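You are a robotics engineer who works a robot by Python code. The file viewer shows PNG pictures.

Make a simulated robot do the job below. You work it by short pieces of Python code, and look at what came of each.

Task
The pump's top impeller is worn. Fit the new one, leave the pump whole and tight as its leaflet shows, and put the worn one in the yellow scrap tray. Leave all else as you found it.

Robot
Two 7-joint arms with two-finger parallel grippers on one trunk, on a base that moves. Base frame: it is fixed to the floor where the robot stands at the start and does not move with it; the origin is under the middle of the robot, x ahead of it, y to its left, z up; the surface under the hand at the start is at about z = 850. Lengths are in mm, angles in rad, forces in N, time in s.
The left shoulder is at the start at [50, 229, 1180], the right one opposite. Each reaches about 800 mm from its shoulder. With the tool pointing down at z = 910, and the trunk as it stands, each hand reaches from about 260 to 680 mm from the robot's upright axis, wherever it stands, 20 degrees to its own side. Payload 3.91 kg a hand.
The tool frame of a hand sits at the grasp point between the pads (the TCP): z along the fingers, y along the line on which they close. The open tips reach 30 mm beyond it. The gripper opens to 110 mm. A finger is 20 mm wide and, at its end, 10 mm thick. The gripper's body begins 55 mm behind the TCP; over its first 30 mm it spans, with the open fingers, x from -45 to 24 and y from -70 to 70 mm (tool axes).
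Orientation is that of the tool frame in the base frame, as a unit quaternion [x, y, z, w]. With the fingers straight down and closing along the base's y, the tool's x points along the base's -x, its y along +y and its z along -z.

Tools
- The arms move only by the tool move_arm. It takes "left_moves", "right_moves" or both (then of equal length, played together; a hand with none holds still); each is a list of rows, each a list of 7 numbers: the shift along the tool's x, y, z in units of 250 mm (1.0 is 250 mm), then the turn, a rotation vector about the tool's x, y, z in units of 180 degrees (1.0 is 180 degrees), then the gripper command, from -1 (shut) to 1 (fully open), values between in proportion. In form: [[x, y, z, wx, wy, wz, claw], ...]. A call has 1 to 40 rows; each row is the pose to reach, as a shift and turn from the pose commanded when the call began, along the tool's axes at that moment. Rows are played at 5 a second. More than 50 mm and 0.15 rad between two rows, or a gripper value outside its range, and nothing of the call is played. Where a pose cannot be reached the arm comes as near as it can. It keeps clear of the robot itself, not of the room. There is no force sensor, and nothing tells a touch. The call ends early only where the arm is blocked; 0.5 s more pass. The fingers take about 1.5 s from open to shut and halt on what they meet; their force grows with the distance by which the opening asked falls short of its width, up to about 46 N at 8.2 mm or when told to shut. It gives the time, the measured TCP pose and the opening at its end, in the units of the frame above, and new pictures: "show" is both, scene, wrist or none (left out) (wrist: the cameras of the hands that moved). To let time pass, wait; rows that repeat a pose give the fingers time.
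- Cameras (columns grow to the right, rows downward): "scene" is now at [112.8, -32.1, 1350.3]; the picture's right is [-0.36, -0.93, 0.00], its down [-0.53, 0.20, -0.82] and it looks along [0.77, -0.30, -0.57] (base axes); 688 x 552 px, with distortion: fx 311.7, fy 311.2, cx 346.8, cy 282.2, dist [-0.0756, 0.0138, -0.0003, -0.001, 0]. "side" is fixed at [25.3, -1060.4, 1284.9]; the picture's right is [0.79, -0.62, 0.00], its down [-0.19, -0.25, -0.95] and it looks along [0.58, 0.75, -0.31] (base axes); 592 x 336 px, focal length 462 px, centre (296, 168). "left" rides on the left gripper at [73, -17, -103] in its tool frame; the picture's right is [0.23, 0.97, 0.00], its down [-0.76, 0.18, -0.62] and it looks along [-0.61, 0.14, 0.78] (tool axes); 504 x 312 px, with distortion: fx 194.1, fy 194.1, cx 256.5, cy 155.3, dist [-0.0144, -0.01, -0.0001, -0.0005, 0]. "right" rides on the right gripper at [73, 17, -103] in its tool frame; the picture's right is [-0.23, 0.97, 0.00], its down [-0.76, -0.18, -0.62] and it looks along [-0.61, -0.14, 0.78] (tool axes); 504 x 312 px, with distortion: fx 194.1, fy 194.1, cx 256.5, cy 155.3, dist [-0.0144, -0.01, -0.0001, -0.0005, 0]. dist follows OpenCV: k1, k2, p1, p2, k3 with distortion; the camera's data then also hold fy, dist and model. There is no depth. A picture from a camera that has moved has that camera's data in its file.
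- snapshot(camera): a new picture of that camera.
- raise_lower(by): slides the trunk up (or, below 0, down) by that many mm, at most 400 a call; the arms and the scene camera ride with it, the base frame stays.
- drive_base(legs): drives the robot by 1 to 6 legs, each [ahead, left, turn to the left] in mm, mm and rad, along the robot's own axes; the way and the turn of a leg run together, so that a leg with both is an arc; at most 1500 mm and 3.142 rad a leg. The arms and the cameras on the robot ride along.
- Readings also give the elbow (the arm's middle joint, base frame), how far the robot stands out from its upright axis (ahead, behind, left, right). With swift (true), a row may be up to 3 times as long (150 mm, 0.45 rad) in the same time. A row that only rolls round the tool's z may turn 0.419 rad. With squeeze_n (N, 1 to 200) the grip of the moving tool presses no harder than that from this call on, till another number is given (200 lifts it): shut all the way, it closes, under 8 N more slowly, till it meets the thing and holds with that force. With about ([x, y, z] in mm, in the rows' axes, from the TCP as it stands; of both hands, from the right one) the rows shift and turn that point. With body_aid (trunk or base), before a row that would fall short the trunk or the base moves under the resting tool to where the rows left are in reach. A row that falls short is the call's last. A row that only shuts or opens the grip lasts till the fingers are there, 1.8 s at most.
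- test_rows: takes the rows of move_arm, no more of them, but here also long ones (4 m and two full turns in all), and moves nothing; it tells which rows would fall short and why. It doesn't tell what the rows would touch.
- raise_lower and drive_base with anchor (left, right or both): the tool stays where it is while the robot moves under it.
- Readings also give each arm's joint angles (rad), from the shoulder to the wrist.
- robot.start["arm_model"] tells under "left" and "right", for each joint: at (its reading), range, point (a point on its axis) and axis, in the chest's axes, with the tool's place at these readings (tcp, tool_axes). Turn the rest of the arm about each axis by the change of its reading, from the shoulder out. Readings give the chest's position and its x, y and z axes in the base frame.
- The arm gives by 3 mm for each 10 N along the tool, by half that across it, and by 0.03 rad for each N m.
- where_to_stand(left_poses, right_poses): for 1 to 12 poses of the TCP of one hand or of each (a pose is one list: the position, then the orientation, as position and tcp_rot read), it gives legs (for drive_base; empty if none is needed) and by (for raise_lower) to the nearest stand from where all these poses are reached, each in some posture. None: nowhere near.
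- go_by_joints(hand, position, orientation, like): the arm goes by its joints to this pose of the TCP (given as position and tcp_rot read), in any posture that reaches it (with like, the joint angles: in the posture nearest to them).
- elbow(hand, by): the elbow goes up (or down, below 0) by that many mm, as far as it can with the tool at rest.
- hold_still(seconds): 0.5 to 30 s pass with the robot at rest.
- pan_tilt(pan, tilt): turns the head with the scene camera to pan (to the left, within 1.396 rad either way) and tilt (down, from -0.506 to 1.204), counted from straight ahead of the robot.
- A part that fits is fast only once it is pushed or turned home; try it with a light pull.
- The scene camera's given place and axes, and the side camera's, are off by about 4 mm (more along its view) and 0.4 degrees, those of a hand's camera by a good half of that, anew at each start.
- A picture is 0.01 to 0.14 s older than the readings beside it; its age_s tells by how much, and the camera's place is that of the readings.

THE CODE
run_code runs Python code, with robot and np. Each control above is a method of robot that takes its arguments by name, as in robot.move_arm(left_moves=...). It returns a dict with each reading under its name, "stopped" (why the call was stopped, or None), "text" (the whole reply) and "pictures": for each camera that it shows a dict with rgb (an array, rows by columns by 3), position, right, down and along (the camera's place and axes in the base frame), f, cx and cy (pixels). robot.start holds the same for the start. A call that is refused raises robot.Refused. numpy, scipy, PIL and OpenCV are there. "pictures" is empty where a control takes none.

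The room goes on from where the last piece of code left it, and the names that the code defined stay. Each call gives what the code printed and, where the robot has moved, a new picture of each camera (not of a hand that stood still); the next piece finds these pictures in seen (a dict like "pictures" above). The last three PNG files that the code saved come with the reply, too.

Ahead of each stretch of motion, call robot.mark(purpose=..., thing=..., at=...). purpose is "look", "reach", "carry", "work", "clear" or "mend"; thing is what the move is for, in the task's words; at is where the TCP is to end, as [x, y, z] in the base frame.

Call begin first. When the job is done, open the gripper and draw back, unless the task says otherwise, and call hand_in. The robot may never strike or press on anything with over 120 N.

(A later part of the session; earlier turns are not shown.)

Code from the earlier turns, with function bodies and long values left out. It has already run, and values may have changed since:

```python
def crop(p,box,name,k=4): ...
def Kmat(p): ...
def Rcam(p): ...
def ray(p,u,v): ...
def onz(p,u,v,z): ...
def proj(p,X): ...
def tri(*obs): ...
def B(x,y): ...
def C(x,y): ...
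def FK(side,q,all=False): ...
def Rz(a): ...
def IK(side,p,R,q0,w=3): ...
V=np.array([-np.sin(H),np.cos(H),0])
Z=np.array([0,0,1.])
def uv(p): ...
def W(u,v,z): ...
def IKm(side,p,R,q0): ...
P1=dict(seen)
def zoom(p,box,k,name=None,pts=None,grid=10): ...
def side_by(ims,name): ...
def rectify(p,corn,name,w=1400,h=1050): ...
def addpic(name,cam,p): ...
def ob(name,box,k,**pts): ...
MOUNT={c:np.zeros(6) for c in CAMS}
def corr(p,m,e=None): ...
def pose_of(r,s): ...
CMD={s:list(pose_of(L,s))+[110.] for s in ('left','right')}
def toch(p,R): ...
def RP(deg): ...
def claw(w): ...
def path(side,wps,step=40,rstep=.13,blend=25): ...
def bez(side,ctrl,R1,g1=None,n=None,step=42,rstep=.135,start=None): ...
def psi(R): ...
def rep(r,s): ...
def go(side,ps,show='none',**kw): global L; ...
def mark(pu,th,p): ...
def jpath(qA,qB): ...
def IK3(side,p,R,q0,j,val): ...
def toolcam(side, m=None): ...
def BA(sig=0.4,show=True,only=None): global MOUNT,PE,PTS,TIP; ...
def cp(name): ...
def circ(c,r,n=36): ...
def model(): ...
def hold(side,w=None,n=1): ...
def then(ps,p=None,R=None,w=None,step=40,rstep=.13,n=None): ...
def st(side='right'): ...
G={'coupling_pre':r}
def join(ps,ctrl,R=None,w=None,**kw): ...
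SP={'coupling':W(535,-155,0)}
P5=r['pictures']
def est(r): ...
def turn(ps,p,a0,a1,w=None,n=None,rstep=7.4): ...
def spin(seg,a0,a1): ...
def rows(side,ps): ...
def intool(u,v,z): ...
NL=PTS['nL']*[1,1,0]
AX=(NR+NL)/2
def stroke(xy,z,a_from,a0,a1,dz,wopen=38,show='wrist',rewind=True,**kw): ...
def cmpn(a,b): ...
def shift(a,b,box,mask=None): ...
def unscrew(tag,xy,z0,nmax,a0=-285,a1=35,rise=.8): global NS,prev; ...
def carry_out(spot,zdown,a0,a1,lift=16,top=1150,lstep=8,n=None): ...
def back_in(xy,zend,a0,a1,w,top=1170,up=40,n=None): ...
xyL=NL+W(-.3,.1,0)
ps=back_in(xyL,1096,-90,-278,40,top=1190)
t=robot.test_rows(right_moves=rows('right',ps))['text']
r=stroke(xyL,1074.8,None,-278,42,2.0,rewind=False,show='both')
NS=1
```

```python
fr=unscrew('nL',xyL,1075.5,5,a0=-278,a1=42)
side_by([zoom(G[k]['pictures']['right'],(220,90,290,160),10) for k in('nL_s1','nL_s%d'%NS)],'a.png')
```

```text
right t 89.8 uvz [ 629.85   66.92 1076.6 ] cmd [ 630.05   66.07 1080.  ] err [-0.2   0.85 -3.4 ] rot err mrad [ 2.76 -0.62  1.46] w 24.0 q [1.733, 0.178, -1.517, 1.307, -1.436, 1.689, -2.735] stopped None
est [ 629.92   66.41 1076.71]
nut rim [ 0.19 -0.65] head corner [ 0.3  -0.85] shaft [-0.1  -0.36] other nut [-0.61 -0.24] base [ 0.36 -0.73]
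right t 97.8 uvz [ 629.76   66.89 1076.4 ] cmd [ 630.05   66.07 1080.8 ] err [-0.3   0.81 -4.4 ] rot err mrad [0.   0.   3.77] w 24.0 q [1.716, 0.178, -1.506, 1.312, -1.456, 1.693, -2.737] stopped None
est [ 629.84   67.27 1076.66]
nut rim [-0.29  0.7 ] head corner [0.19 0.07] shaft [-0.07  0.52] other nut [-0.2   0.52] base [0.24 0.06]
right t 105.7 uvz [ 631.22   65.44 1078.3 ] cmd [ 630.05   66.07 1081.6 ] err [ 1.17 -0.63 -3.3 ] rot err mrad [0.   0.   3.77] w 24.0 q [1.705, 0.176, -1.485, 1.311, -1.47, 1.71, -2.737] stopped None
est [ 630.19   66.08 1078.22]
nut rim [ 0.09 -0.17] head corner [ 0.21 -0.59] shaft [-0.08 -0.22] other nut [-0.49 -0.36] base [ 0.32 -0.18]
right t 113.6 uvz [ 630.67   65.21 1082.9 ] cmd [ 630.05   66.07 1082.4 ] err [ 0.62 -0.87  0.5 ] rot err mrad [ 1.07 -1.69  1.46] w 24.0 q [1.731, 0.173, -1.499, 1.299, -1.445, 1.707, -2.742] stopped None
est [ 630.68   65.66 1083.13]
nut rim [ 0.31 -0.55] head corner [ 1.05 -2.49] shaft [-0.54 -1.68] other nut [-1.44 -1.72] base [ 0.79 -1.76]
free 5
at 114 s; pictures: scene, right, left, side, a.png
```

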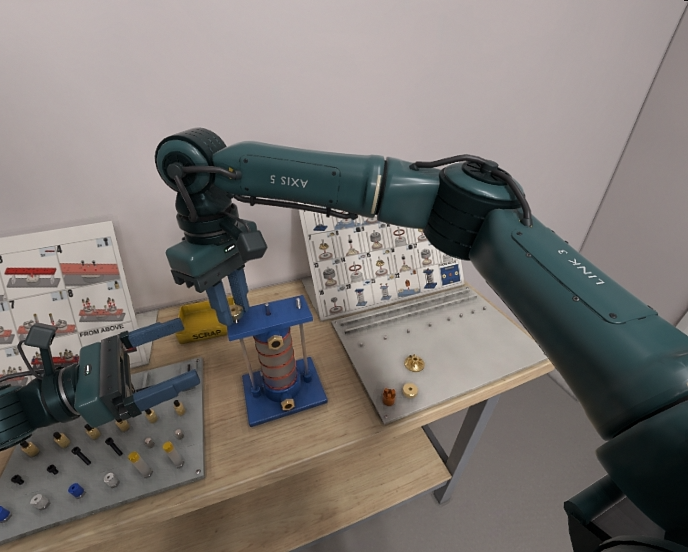

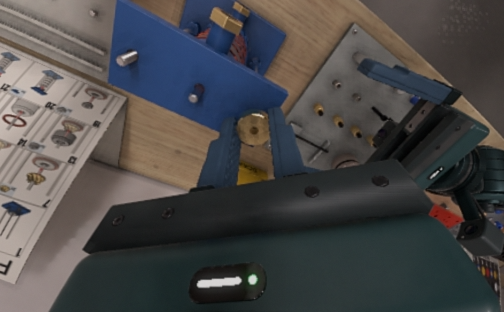

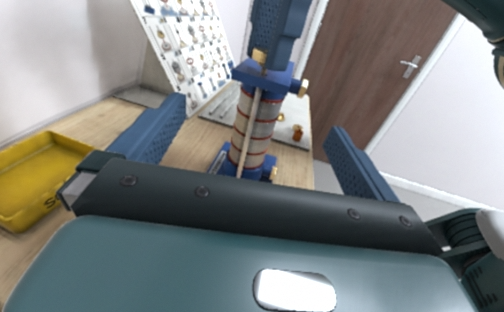

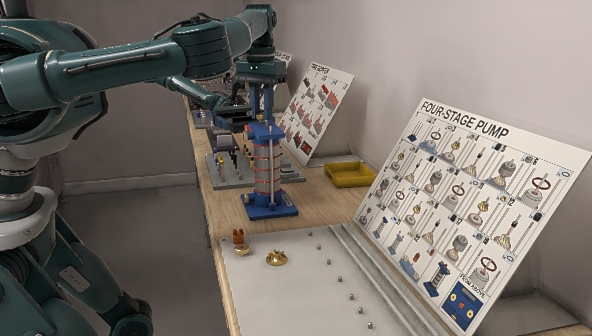

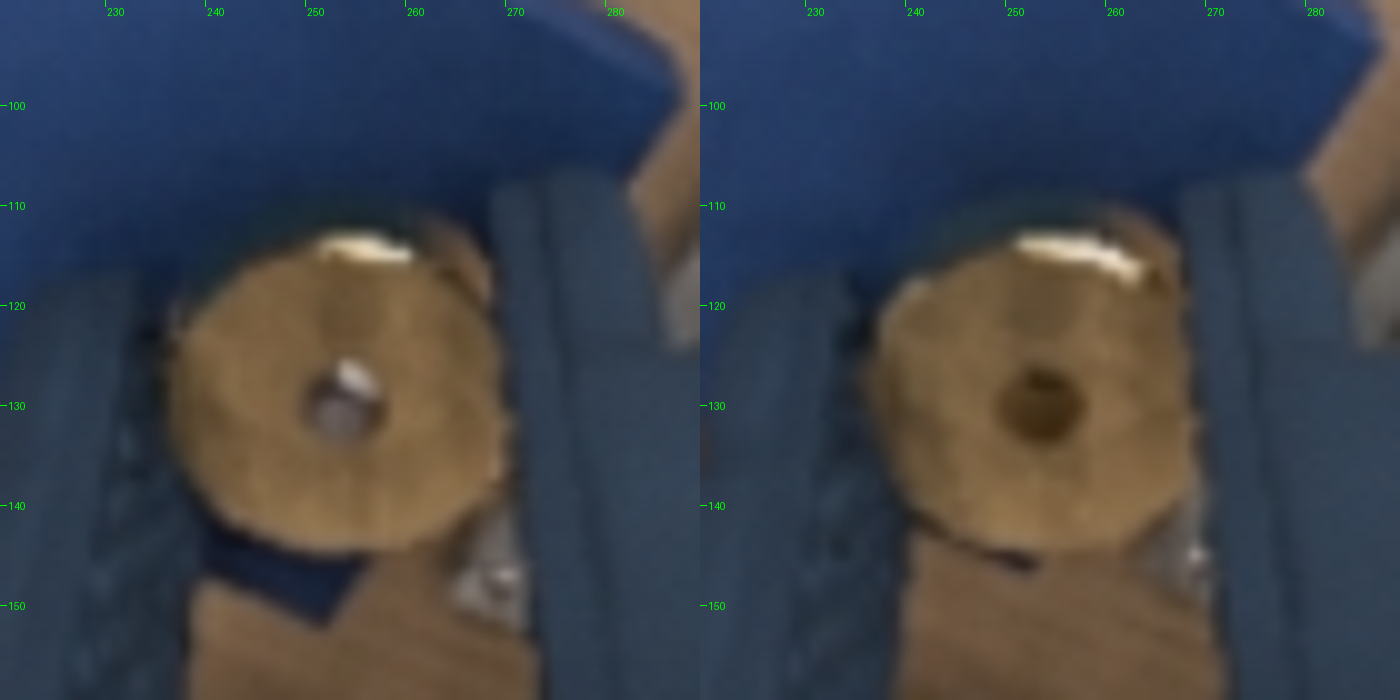

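```python
SP['nL']=W(625,-190,0)
ps=carry_out(SP['nL'],890.3,42,-90,lift=18,top=1170)
print([np.round(uv(x[0])).tolist() for x in ps[2::2]])
t=robot.test_rows(right_moves=rows('right',ps))['text'];print(t);assert 'every row' in t
mark("carry","left thumb nut",ps[-1][0])
r=go('right',ps,show='wrist');G['nL_down']=r;print(uv(est(r)[0]))
side_by([zoom(r['pictures']['right'],(190,70,330,190),6),zoom(r['pictures']['right'],(160,110,240,190),8)],'a.png')
m=np.vstack([circ(AX+Z*z,28.5,40) for z in(1013,983,953,923,893)])
side_by([zoom(P5['left'],(222,60,312,180),8,pts=proj(cp('left5'),m)),zoom(P1['scene'],(240,320,320,410),8,pts=proj(cp('scene1'),m))],'b.png')
```

```text
[[630.0, 66.0, 1100.0], [629.0, 33.0, 1131.0], [628.0, -14.0, 1136.0], [628.0, -61.0, 1127.0], [627.0, -103.0, 1106.0], [626.0, -139.0, 1075.0], [625.0, -166.0, 1036.0], [625.0, -182.0, 991.0], [625.0, -189.0, 944.0], [625.0, -190.0, 900.0], [625.0, -190.0, 890.0]]
every row is in reach
right t 118.4 uvz [ 624.51 -190.02  889.9 ] cmd [ 625.  -190.   890.3] err [-0.49 -0.02 -0.4 ] rot err mrad [-3.33  2.22  3.54] w 24.0 q [1.463, 0.838, -1.724, 1.599, -1.651, 1.344, -0.801] stopped None
[ 624.69 -189.74  890.18]
at 118 s; pictures: scene, right, side, a.png, b.png
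```

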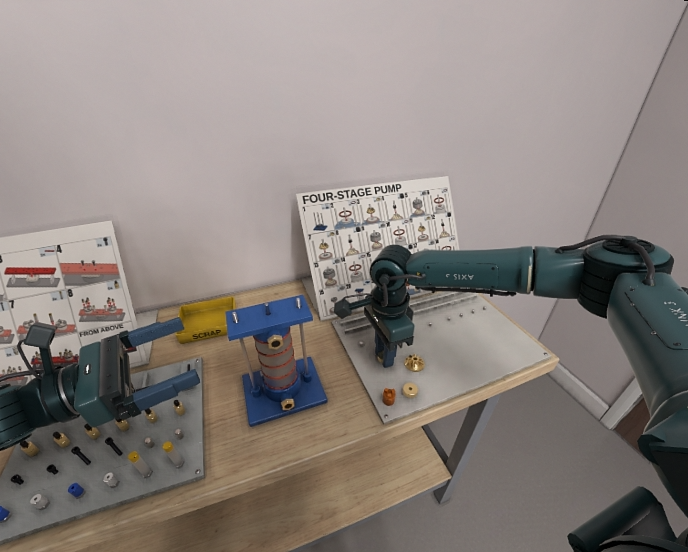

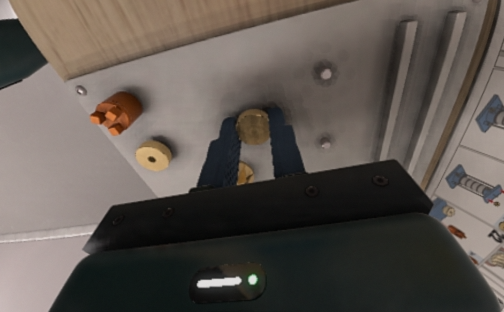

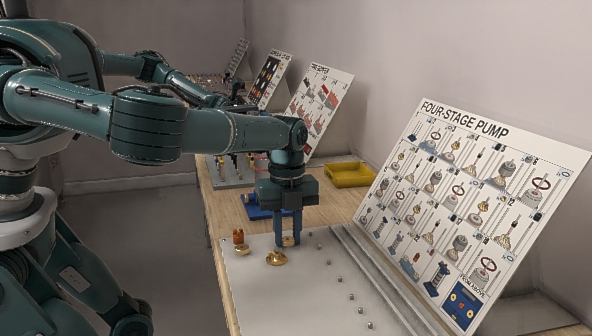

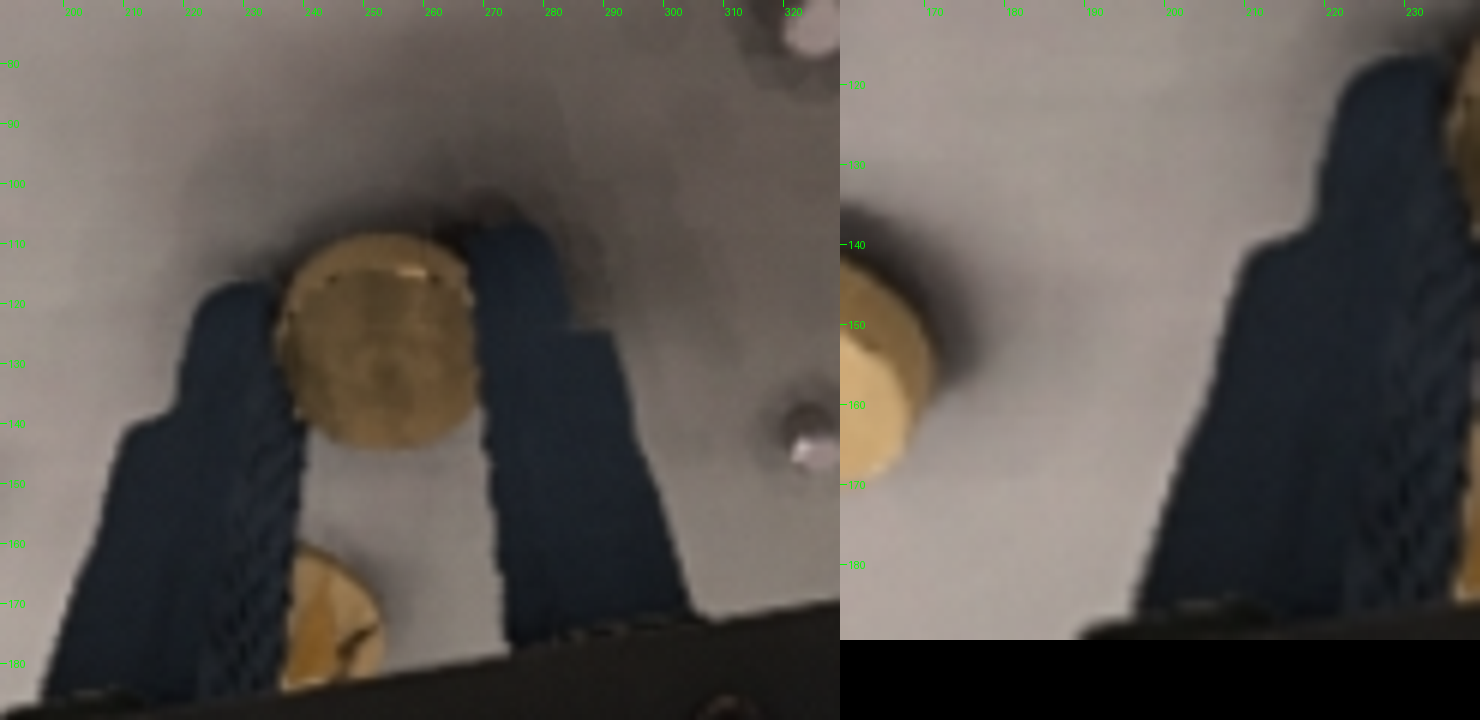

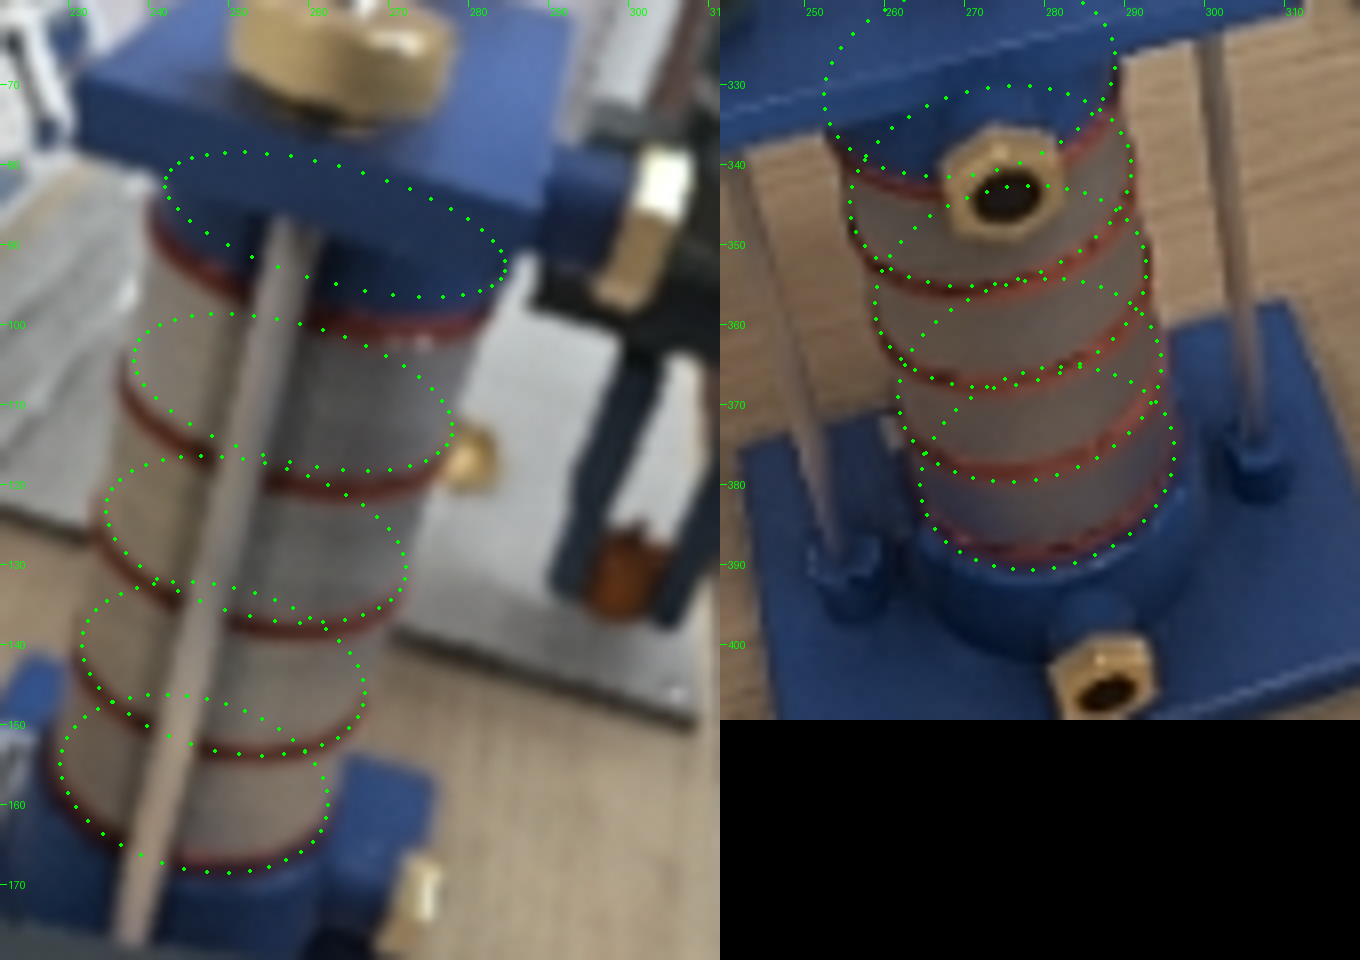

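```python
mark("clear","left thumb nut",CMD['right'][0]+Z*40)
r=go('right',hold('right',40),show='wrist');G['nL_rel']=r;print(uv(est(r)[0]))
xyH=AX-21.5*V
ps=back_in(xyH,1085,-90,-90,72,top=1170,n=9)
print([np.round(uv(x[0])).tolist() for x in ps[2:]])
mark("reach","pump head",ps[-1][0])
r=go('right',ps,show='both');G['head_hover']=r;print(uv(est(r)[0]))
zoom(r['pictures']['right'],(160,0,350,190),6,'b.png')
side_by([zoom(G[k]['pictures']['right'],(205,70,310,190),6) for k in('nL_down','nL_rel')],'a.png')
```

```text
right t 119.0 uvz [ 624.55 -190.11  890.  ] cmd [ 625.  -190.   890.3] err [-0.45 -0.11 -0.3 ] rot err mrad [-3.33  2.22  0.76] w 39.9 q [1.463, 0.838, -1.724, 1.599, -1.651, 1.344, -0.803] stopped None
[ 624.68 -189.82  890.27]
[[625.0, -188.0, 968.0], [625.0, -180.0, 1004.0], [626.0, -167.0, 1039.0], [626.0, -147.0, 1071.0], [627.0, -121.0, 1098.0], [628.0, -90.0, 1118.0], [629.0, -54.0, 1127.0], [630.0, -18.0, 1118.0], [630.0, -3.0, 1085.0]]
right t 121.7 uvz [ 630.39   -4.79 1085.1 ] cmd [ 630.22   -3.32 1085.  ] err [ 0.16 -1.47  0.1 ] rot err mrad [-1.66  1.11  0.76] w 71.9 q [1.751, 0.38, -1.538, 1.452, -1.415, 1.691, -0.492] stopped None
[ 630.38   -4.63 1084.57]
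at 122 s; pictures: scene, right, left, side, b.png, a.png
```

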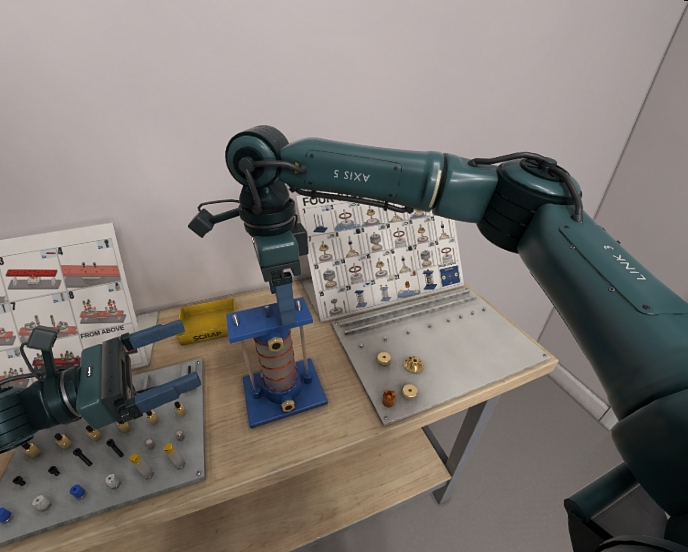

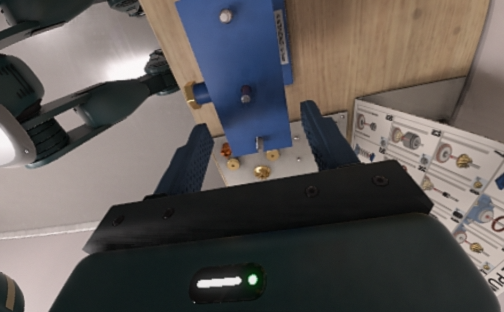

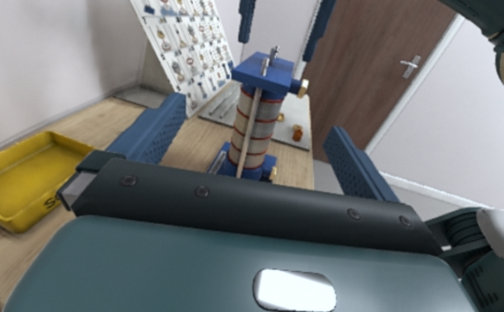

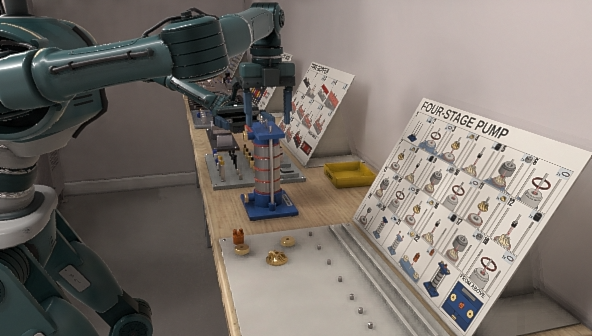

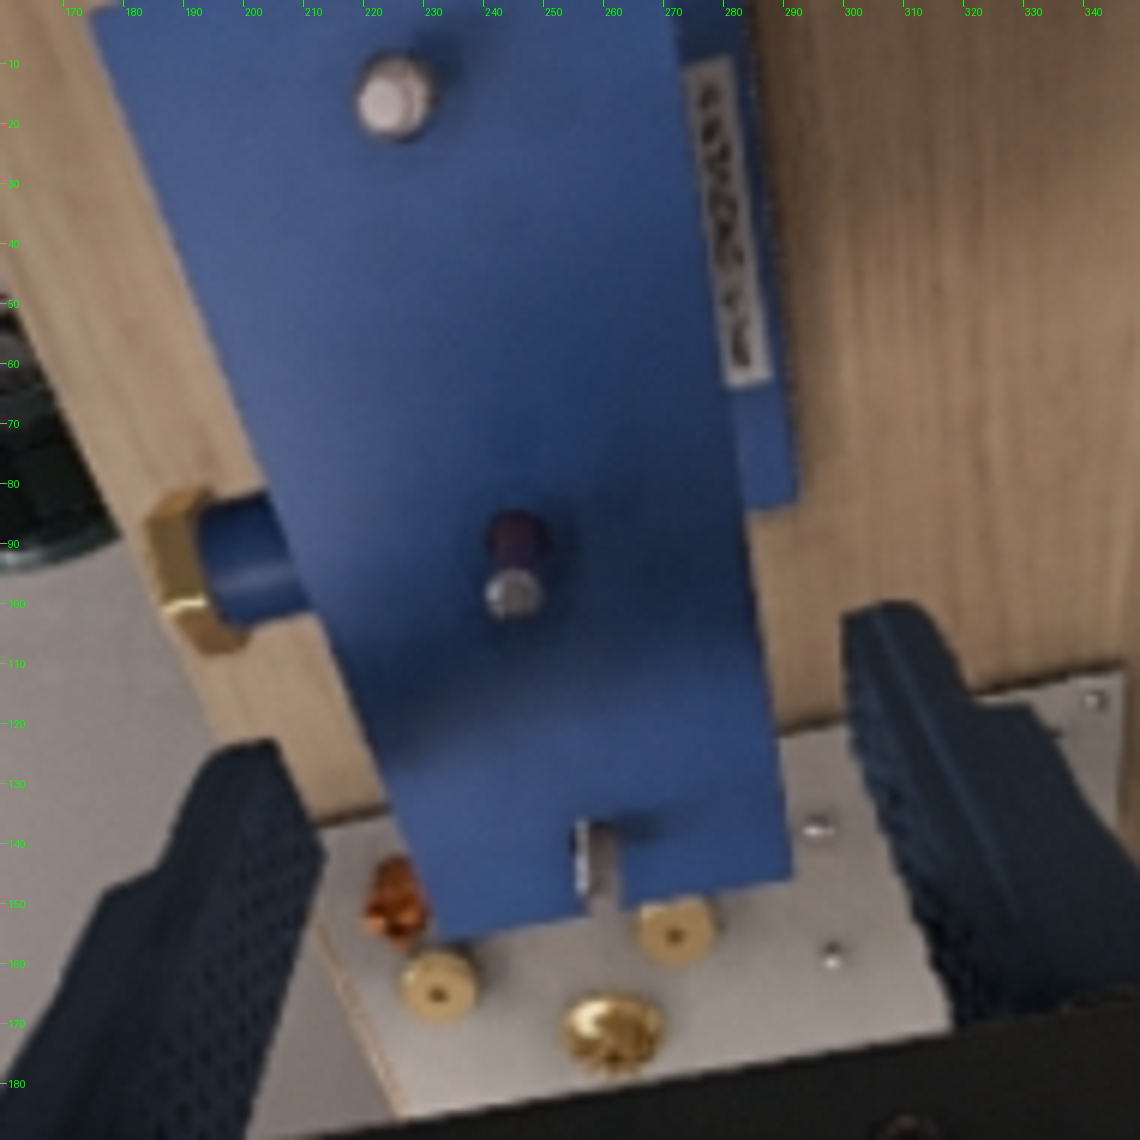

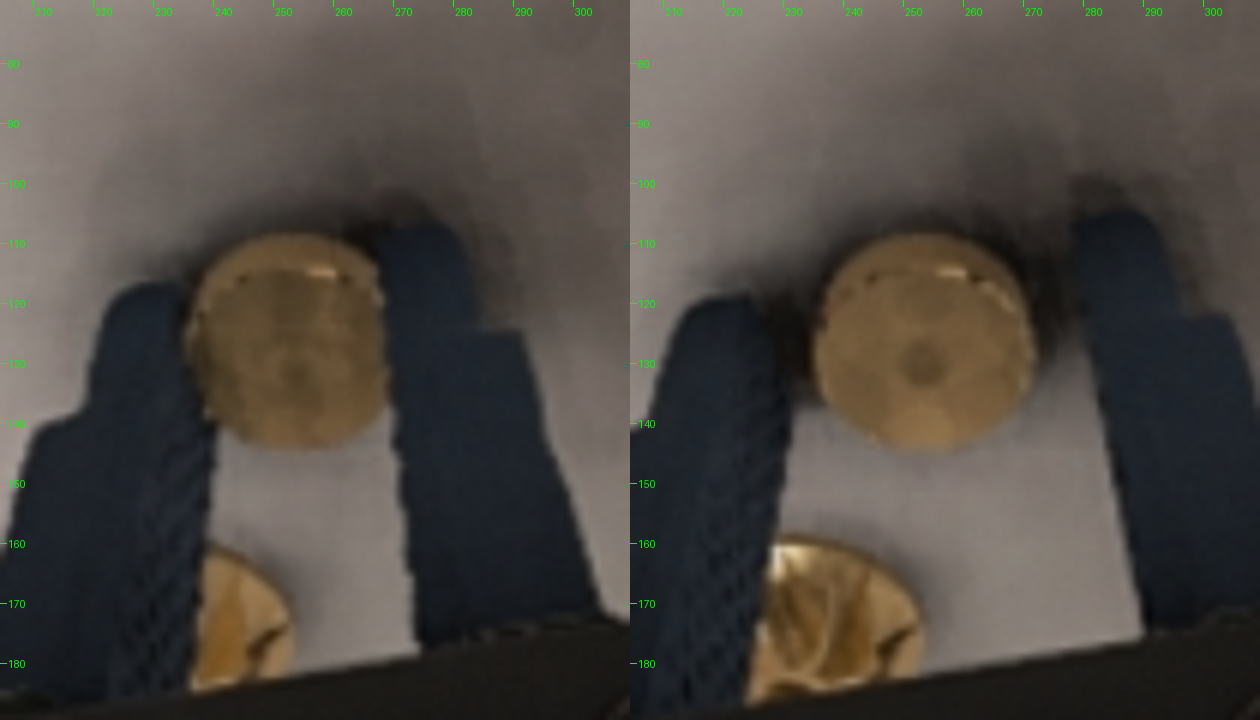

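```python
r=G['head_hover'];addpic('right8','right',r['pictures']['right'])
ob('right8',(160,0),6,nL=(388,103),sh=(513,597),hFL=(90,12),hFR=(441,938),hBR=(793,880),bBR=(799,499),sBL=(1096,701),g1=(820,828),g2=(833,958))
BA(only=['nL','nR','sh','hFL','hFR','hBL','hBR','imp'])
print(uv(PE['right8'][:3]),uv(PE['right8'][3:])*1000)
for xy in [(90,12),(262,462),(441,938),(672,2),(745,512),(793,880),(192,520),(255,622),(245,642),(215,655)]:
    print(xy,intool(160+xy[0]/6-.5,xy[1]/6-.5,1084.8-1041.3),uv(onz(cp('right8'),160+xy[0]/6-.5,xy[1]/6-.5,1041.3)),uv(onz(cp('right8'),160+xy[0]/6-.5,xy[1]/6-.5,1029)))
```

```text
hBL [ 659.39   80.27 1041.06] [0.38 0.42 0.67]
hBR [ 658.18  -43.09 1042.38] [0.35 0.38 0.65]
hFL [ 601.16   80.1  1041.42] [0.3  0.36 0.58]
hFR [ 601.02  -43.01 1041.84] [0.32 0.33 0.62]
imp [ 591.21 -240.    876.89] [0.53 0.62 0.98]
nL [ 630.07   66.21 1056.52] [0.28 0.34 0.58]
nR [ 629.78  -29.32 1056.6 ] [0.31 0.33 0.61]
sh [ 630.08   18.28 1060.84] [0.3  0.34 0.64]
scene [-0.93 -0.9   0.36] [ 0.37 -0.54  2.81]
side [-1.02  1.89  3.54] [-1.93 -1.31  1.89]
left [-1.62  2.79  0.04] [-0.21 -1.41  3.24]
right [ 1.61  1.04 -2.51] [-3.    3.82 -0.25]
rms px 0.2996651417196026 tip [-1.01  1.12 -0.45] [-0.15 -0.2  -0.33  0.46  0.24 -0.29  0.41 -0.18]
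[0.17 0.19 0.22] [-1.66 -0.08  0.65]
(90, 12) [ 84.8  -29.34  43.5 ] [ 601.25   80.09 1041.3 ] [ 597.26   80.99 1029.  ]
(262, 462) [ 38.88 -29.49  43.5 ] [ 601.16   34.35 1041.3 ] [ 597.17   31.45 1029.  ]
(441, 938) [-38.84 -30.46  43.5 ] [ 600.31  -43.29 1041.3 ] [ 596.25  -52.62 1029.  ]
(672, 2) [72.02 28.21 43.5 ] [ 658.57   67.51 1041.3 ] [ 659.34   67.36 1029.  ]
(745, 512) [19.2  28.03 43.5 ] [ 658.53   14.88 1041.3 ] [ 659.3    10.37 1029.  ]
(793, 880) [-40.16  27.35  43.5 ] [ 658.01  -44.41 1041.3 ] [ 658.73  -53.84 1029.  ]
(192, 520) [ 34.18 -41.03  43.5 ] [ 589.67   29.63 1041.3 ] [ 584.72   26.34 1029.  ]
(255, 622) [ 19.43 -38.6   43.5 ] [ 592.11   14.91 1041.3 ] [ 587.37   10.4  1029.  ]
(245, 642) [ 17.04 -41.07  43.5 ] [ 589.65   12.52 1041.3 ] [ 584.7     7.81 1029.  ]
(215, 655) [ 16.19 -45.86  43.5 ] [ 584.87   11.66 1041.3 ] [ 579.53    6.88 1029.  ]
at 122 s; pictures: none, as the robot has not moved
```

```python
NR=PTS['nR']*[1,1,0];NL=PTS['nL']*[1,1,0];AX=(NR+NL+PTS['sh']*[1,1,0])/3
RH=RP(-90.3);tg=W(629.6,-3.6,1059.3);GP={'head':(tg.copy(),RH)}
r=go('right',then(st(),tg,RH,w=66,step=13)[1:],show='wrist');G['head_pre']=r;print(uv(est(r)[0]))
r=go('right',hold('right',0),show='wrist');G['head_grip']=r;print(uv(est(r)[0]))
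mark("work","pump head",tg+Z*10)
r=go('right',then(st(),tg+Z*10,step=2.5)[1:],show='both');G['head_pull']=r;print(uv(est(r)[0]))
lf=robot.snapshot(camera='left')['pictures']['left']
side_by([zoom(G[k]['pictures']['right'],(170,0,320,190),4) for k in('head_pre','head_grip','head_pull')],'a.png')
side_by([zoom(lf,(222,20,322,130),7),zoom(r['pictures']['scene'],(220,280,320,390),7)],'b.png')
```

```text
right t 122.5 uvz [ 630.46   -3.68 1058.9 ] cmd [ 629.6   -3.6 1059.3] err [ 0.86 -0.08 -0.4 ] rot err mrad [-3.32  2.23 -2.88] w 66.3 q [1.74, 0.386, -1.588, 1.47, -1.419, 1.635, -0.48] stopped None
[ 630.59   -3.85 1058.49]
right t 123.5 uvz [ 630.16   -3.48 1059.1 ] cmd [ 629.6   -3.6 1059.3] err [ 0.56  0.12 -0.2 ] rot err mrad [-3.32  2.23 -2.88] w 57.6 q [1.74, 0.386, -1.588, 1.471, -1.419, 1.635, -0.48] stopped None
[ 630.25   -3.64 1058.7 ]
right t 124.8 uvz [ 629.26   -2.88 1069.2 ] cmd [ 629.6   -3.6 1069.3] err [-0.34  0.72 -0.1 ] rot err mrad [-3.89 -2.21  0.46] w 57.6 q [1.758, 0.382, -1.578, 1.468, -1.408, 1.653, -0.476] stopped None
[ 629.83   -3.04 1069.84]
at 125 s; pictures: scene, right, left, side, a.png, b.png
```

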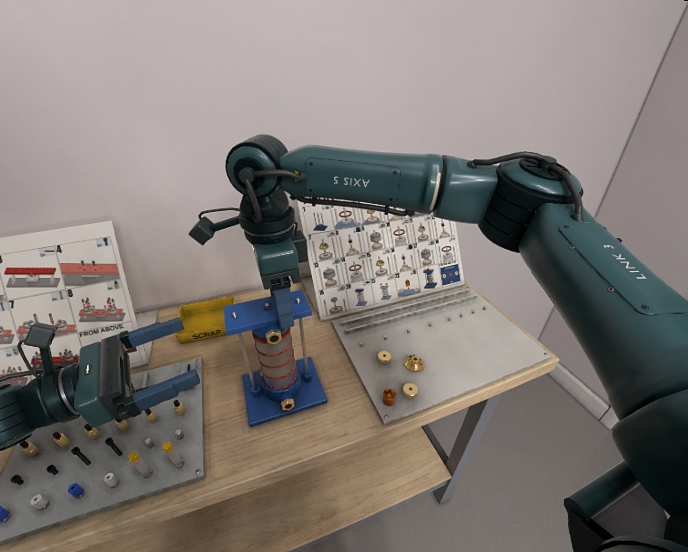

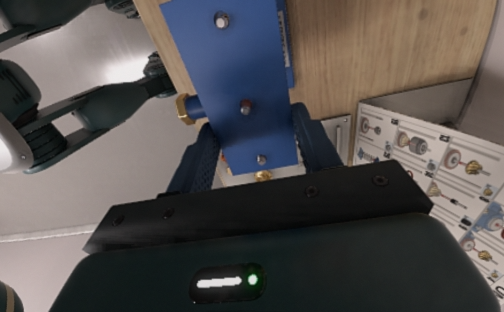

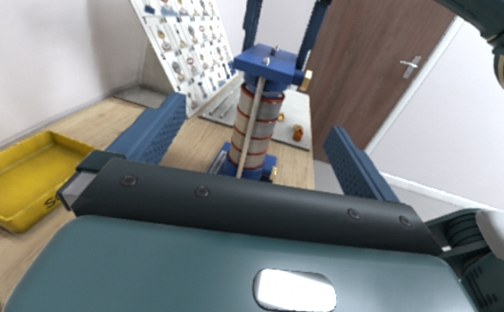

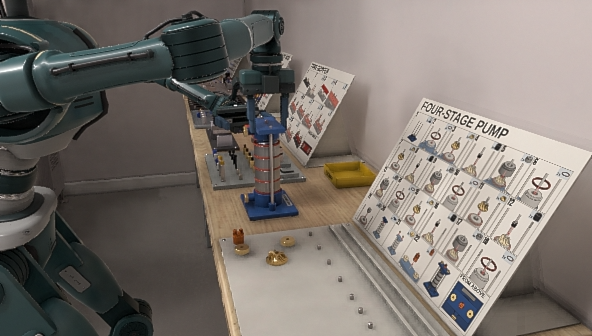

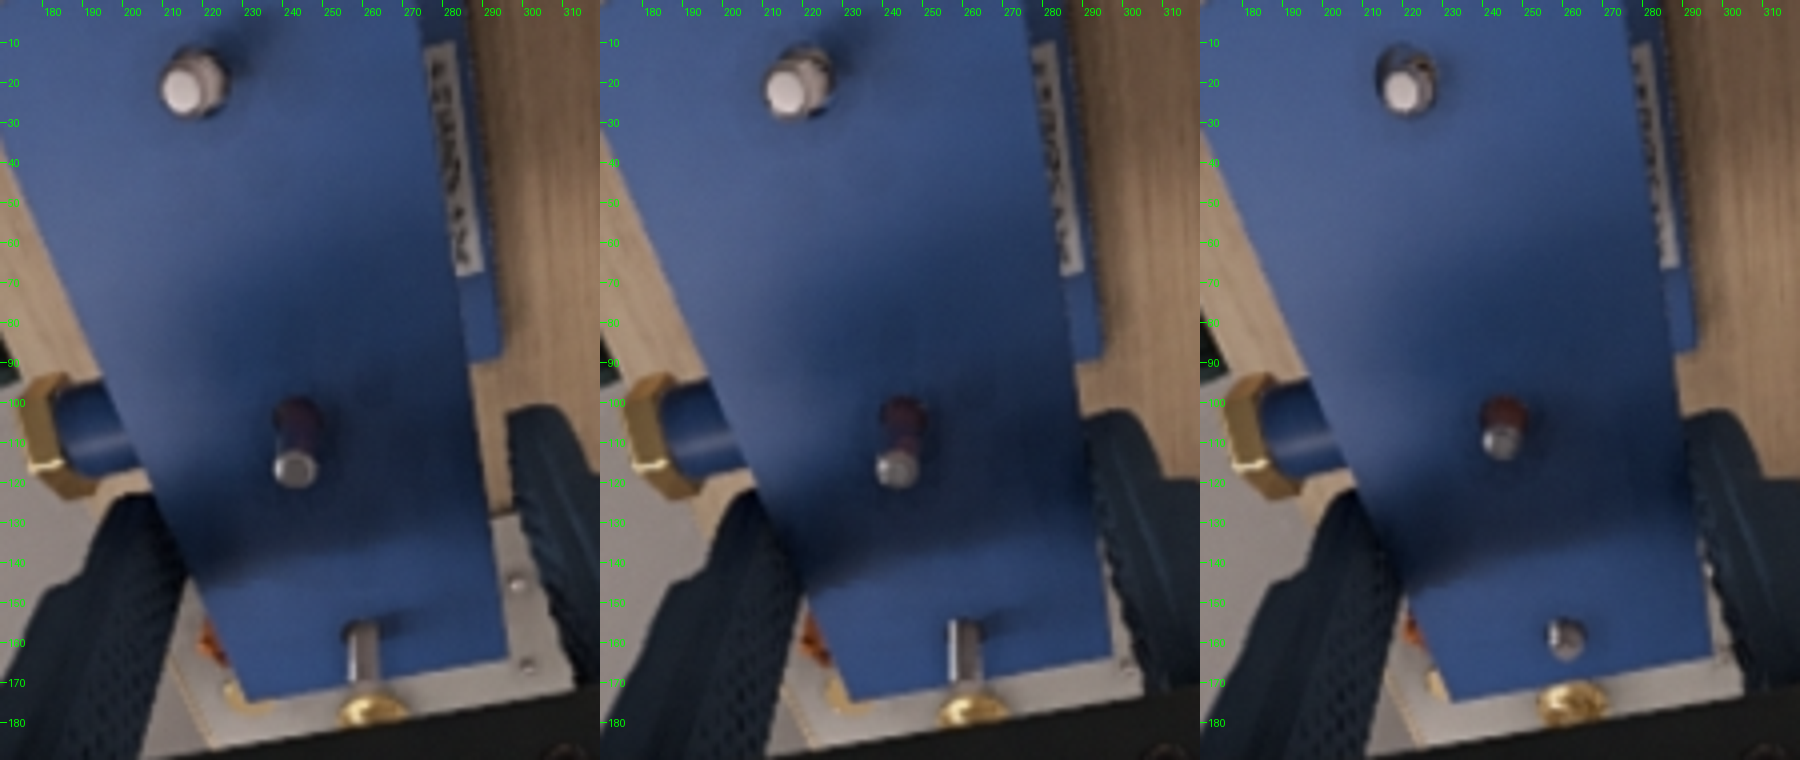

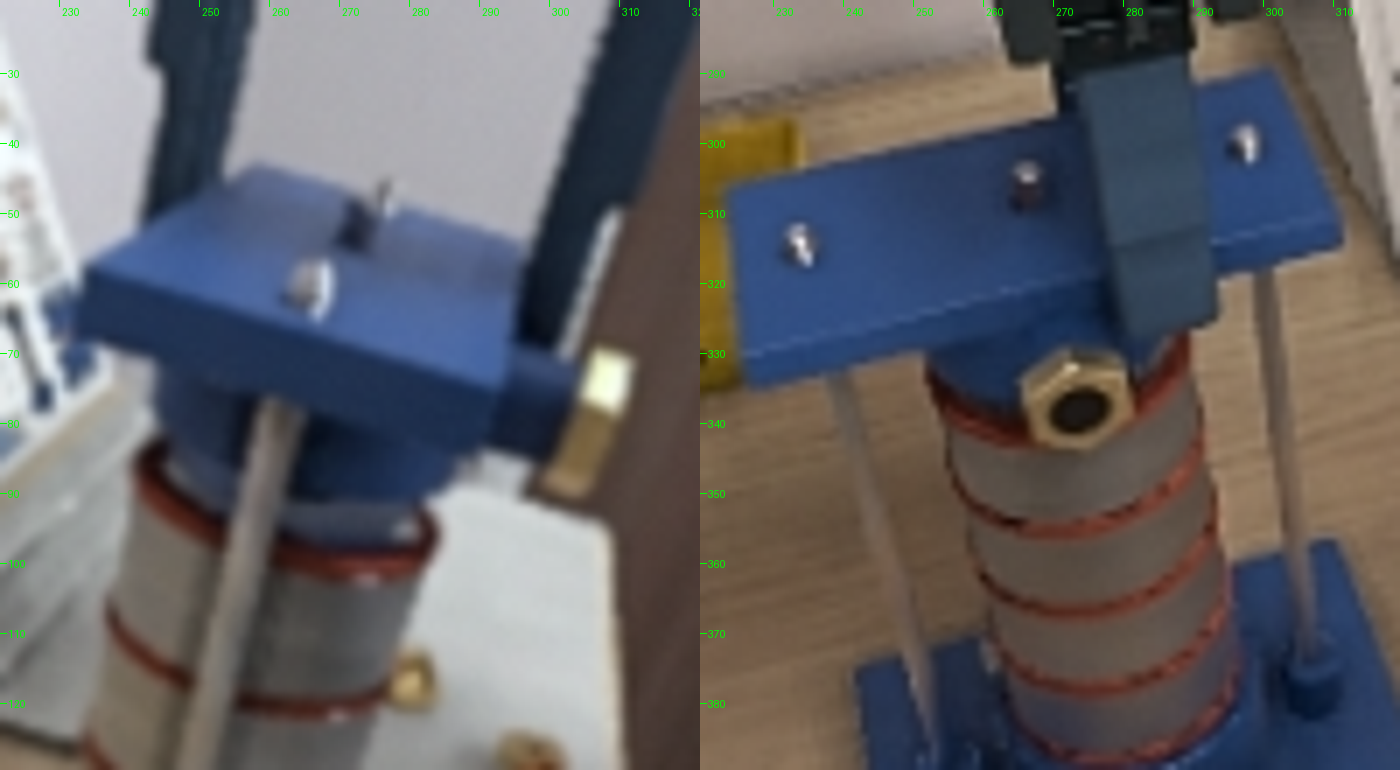

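```python
p0=GP['head'][0]
mark("carry","pump head",p0+Z*62)
r=go('right',then(st(),p0+Z*62,step=7.5)[1:],show='both');G['head_up']=r;print(uv(est(r)[0]))
lf=robot.snapshot(camera='left')['pictures']['left'];G['head_up_left']=lf
side_by([zoom(G[k]['pictures']['right'],(170,0,320,190),5) for k in('head_pull','head_up')],'a.png')
side_by([zoom(lf,(222,0,332,130),7),zoom(r['pictures']['scene'],(210,250,320,380),7)],'b.png')
```

```text
right t 126.5 uvz [ 629.75   -3.54 1121.9 ] cmd [ 629.6   -3.6 1121.3] err [0.15 0.06 0.6 ] rot err mrad [-3.89 -2.21  0.46] w 57.6 q [1.834, 0.36, -1.531, 1.405, -1.351, 1.742, -0.499] stopped None
[ 629.86   -3.81 1121.49]
at 127 s; pictures: scene, right, left, side, a.png, b.png
```

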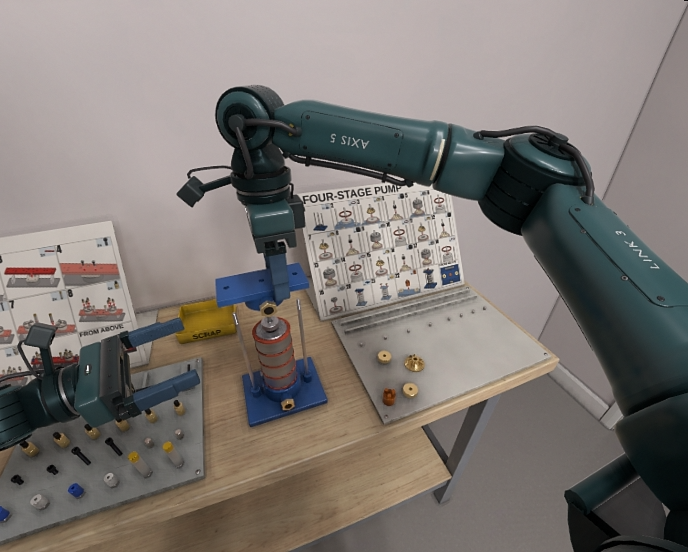

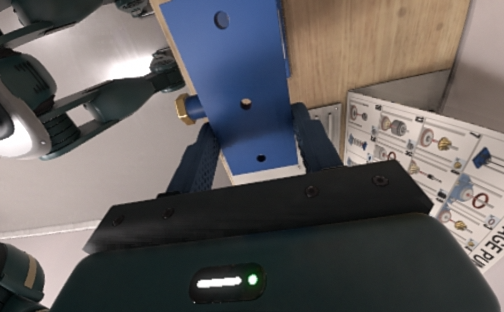

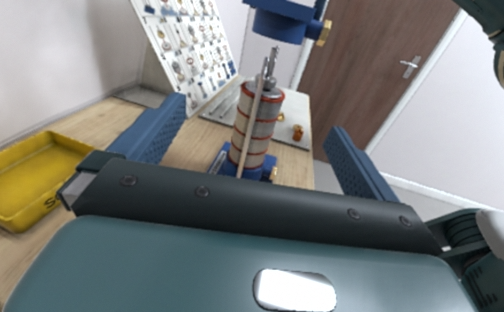

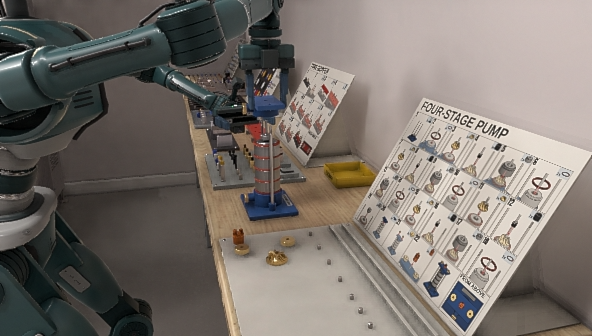

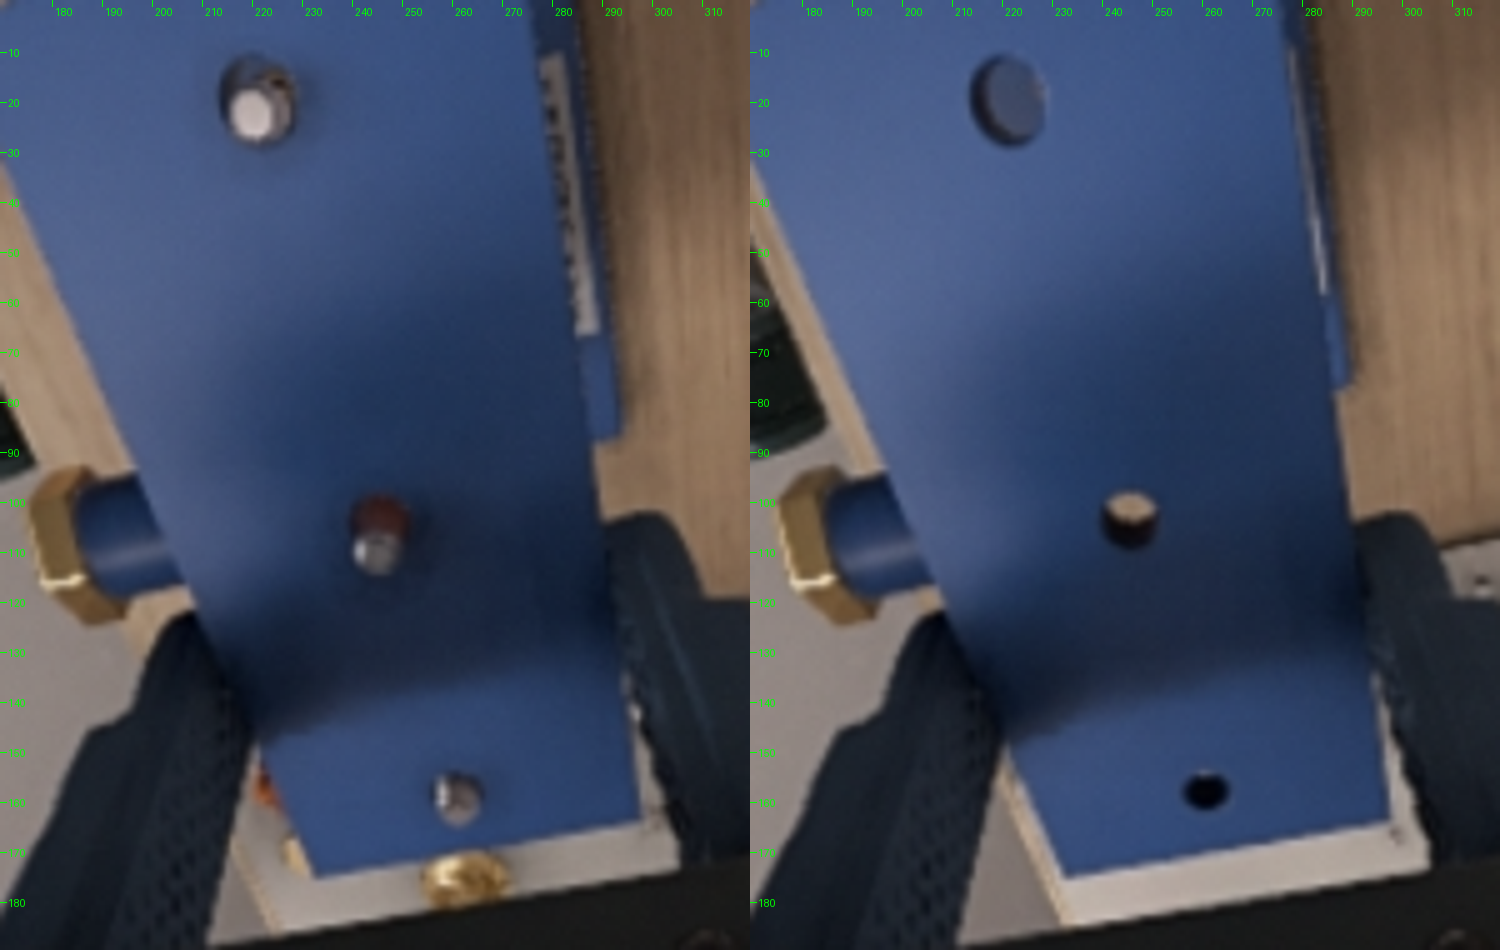

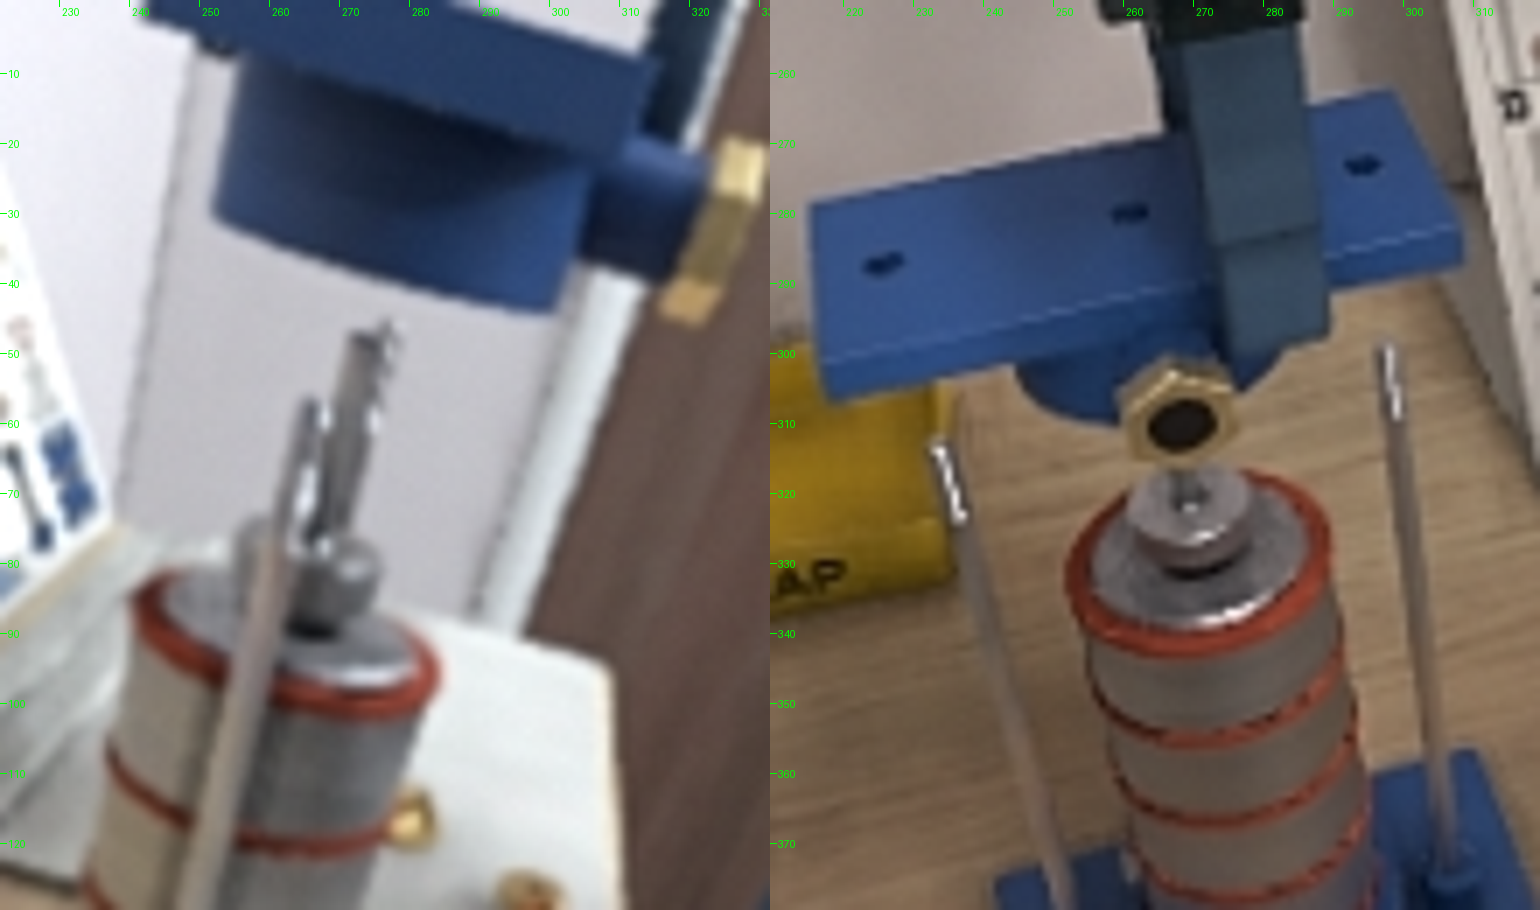

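```python
def cc(cam,p): return corr(p,MOUNT[cam])
def onv(p,u,v,vv):
    o,r=ray(p,u,v);return uv(o+r*(vv-o@V)/(r@V))
lc=corr(lf,MOUNT['left']);print([onv(lc,*q,18.3) for q in[(251.6,30),(301,44.3),(273.5,46.8)]])
SP['head']=W(600,-446,0);p0=CMD['right'][0]
ps=bez('right',[p0+Z*20-V*60,SP['head']+Z*1150,SP['head']+Z*935],None,step=45)
ps=then(ps,SP['head']+Z*915,n=1);ps=then(ps,SP['head']+Z*908,n=1);ps=then(ps,SP['head']+Z*904.5,n=1)
print([np.round(uv(x[0])).tolist() for x in ps])
t=robot.test_rows(right_moves=rows('right',ps))['text'];print(t);assert 'every row' in t
mark("carry","pump head",ps[-1][0])
r=go('right',ps,show='both');G['head_down']=r;print(uv(est(r)[0]))
lf=robot.snapshot(camera='left')['pictures']['left'];sdp=robot.snapshot(camera='side')['pictures']['side']
side_by([zoom(G[k]['pictures']['right'],(170,0,320,190),5) for k in('head_up','head_down')],'a.png')
side_by([zoom(lf,(232,40,292,130),9),zoom(r['pictures']['scene'],(240,290,305,370),10)],'b.png')
zoom(sdp,(250,240,380,336),8,'c.png')
```

```text
[array([ 659.64,   18.3 , 1070.68]), array([ 601.36,   18.3 , 1070.96]), array([ 630.81,   18.3 , 1060.63])]
[[628.0, -48.0, 1129.0], [625.0, -93.0, 1131.0], [622.0, -138.0, 1130.0], [619.0, -182.0, 1127.0], [616.0, -227.0, 1120.0], [613.0, -270.0, 1111.0], [610.0, -313.0, 1097.0], [607.0, -354.0, 1078.0], [604.0, -391.0, 1053.0], [602.0, -421.0, 1020.0], [600.0, -440.0, 979.0], [600.0, -446.0, 935.0], [600.0, -446.0, 915.0], [600.0, -446.0, 908.0], [600.0, -446.0, 904.0]]
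every row is in reach
right t 129.8 uvz [ 599.74 -447.91  906.  ] cmd [ 600.  -446.   904.5] err [-0.26 -1.91  1.5 ] rot err mrad [-1.11 -1.66  0.46] w 57.6 q [1.466, 1.218, -1.698, 1.283, -1.543, 1.342, -1.504] stopped None
[ 599.94 -448.    906.52]
at 130 s; pictures: scene, right, left, side, a.png, b.png, c.png
```

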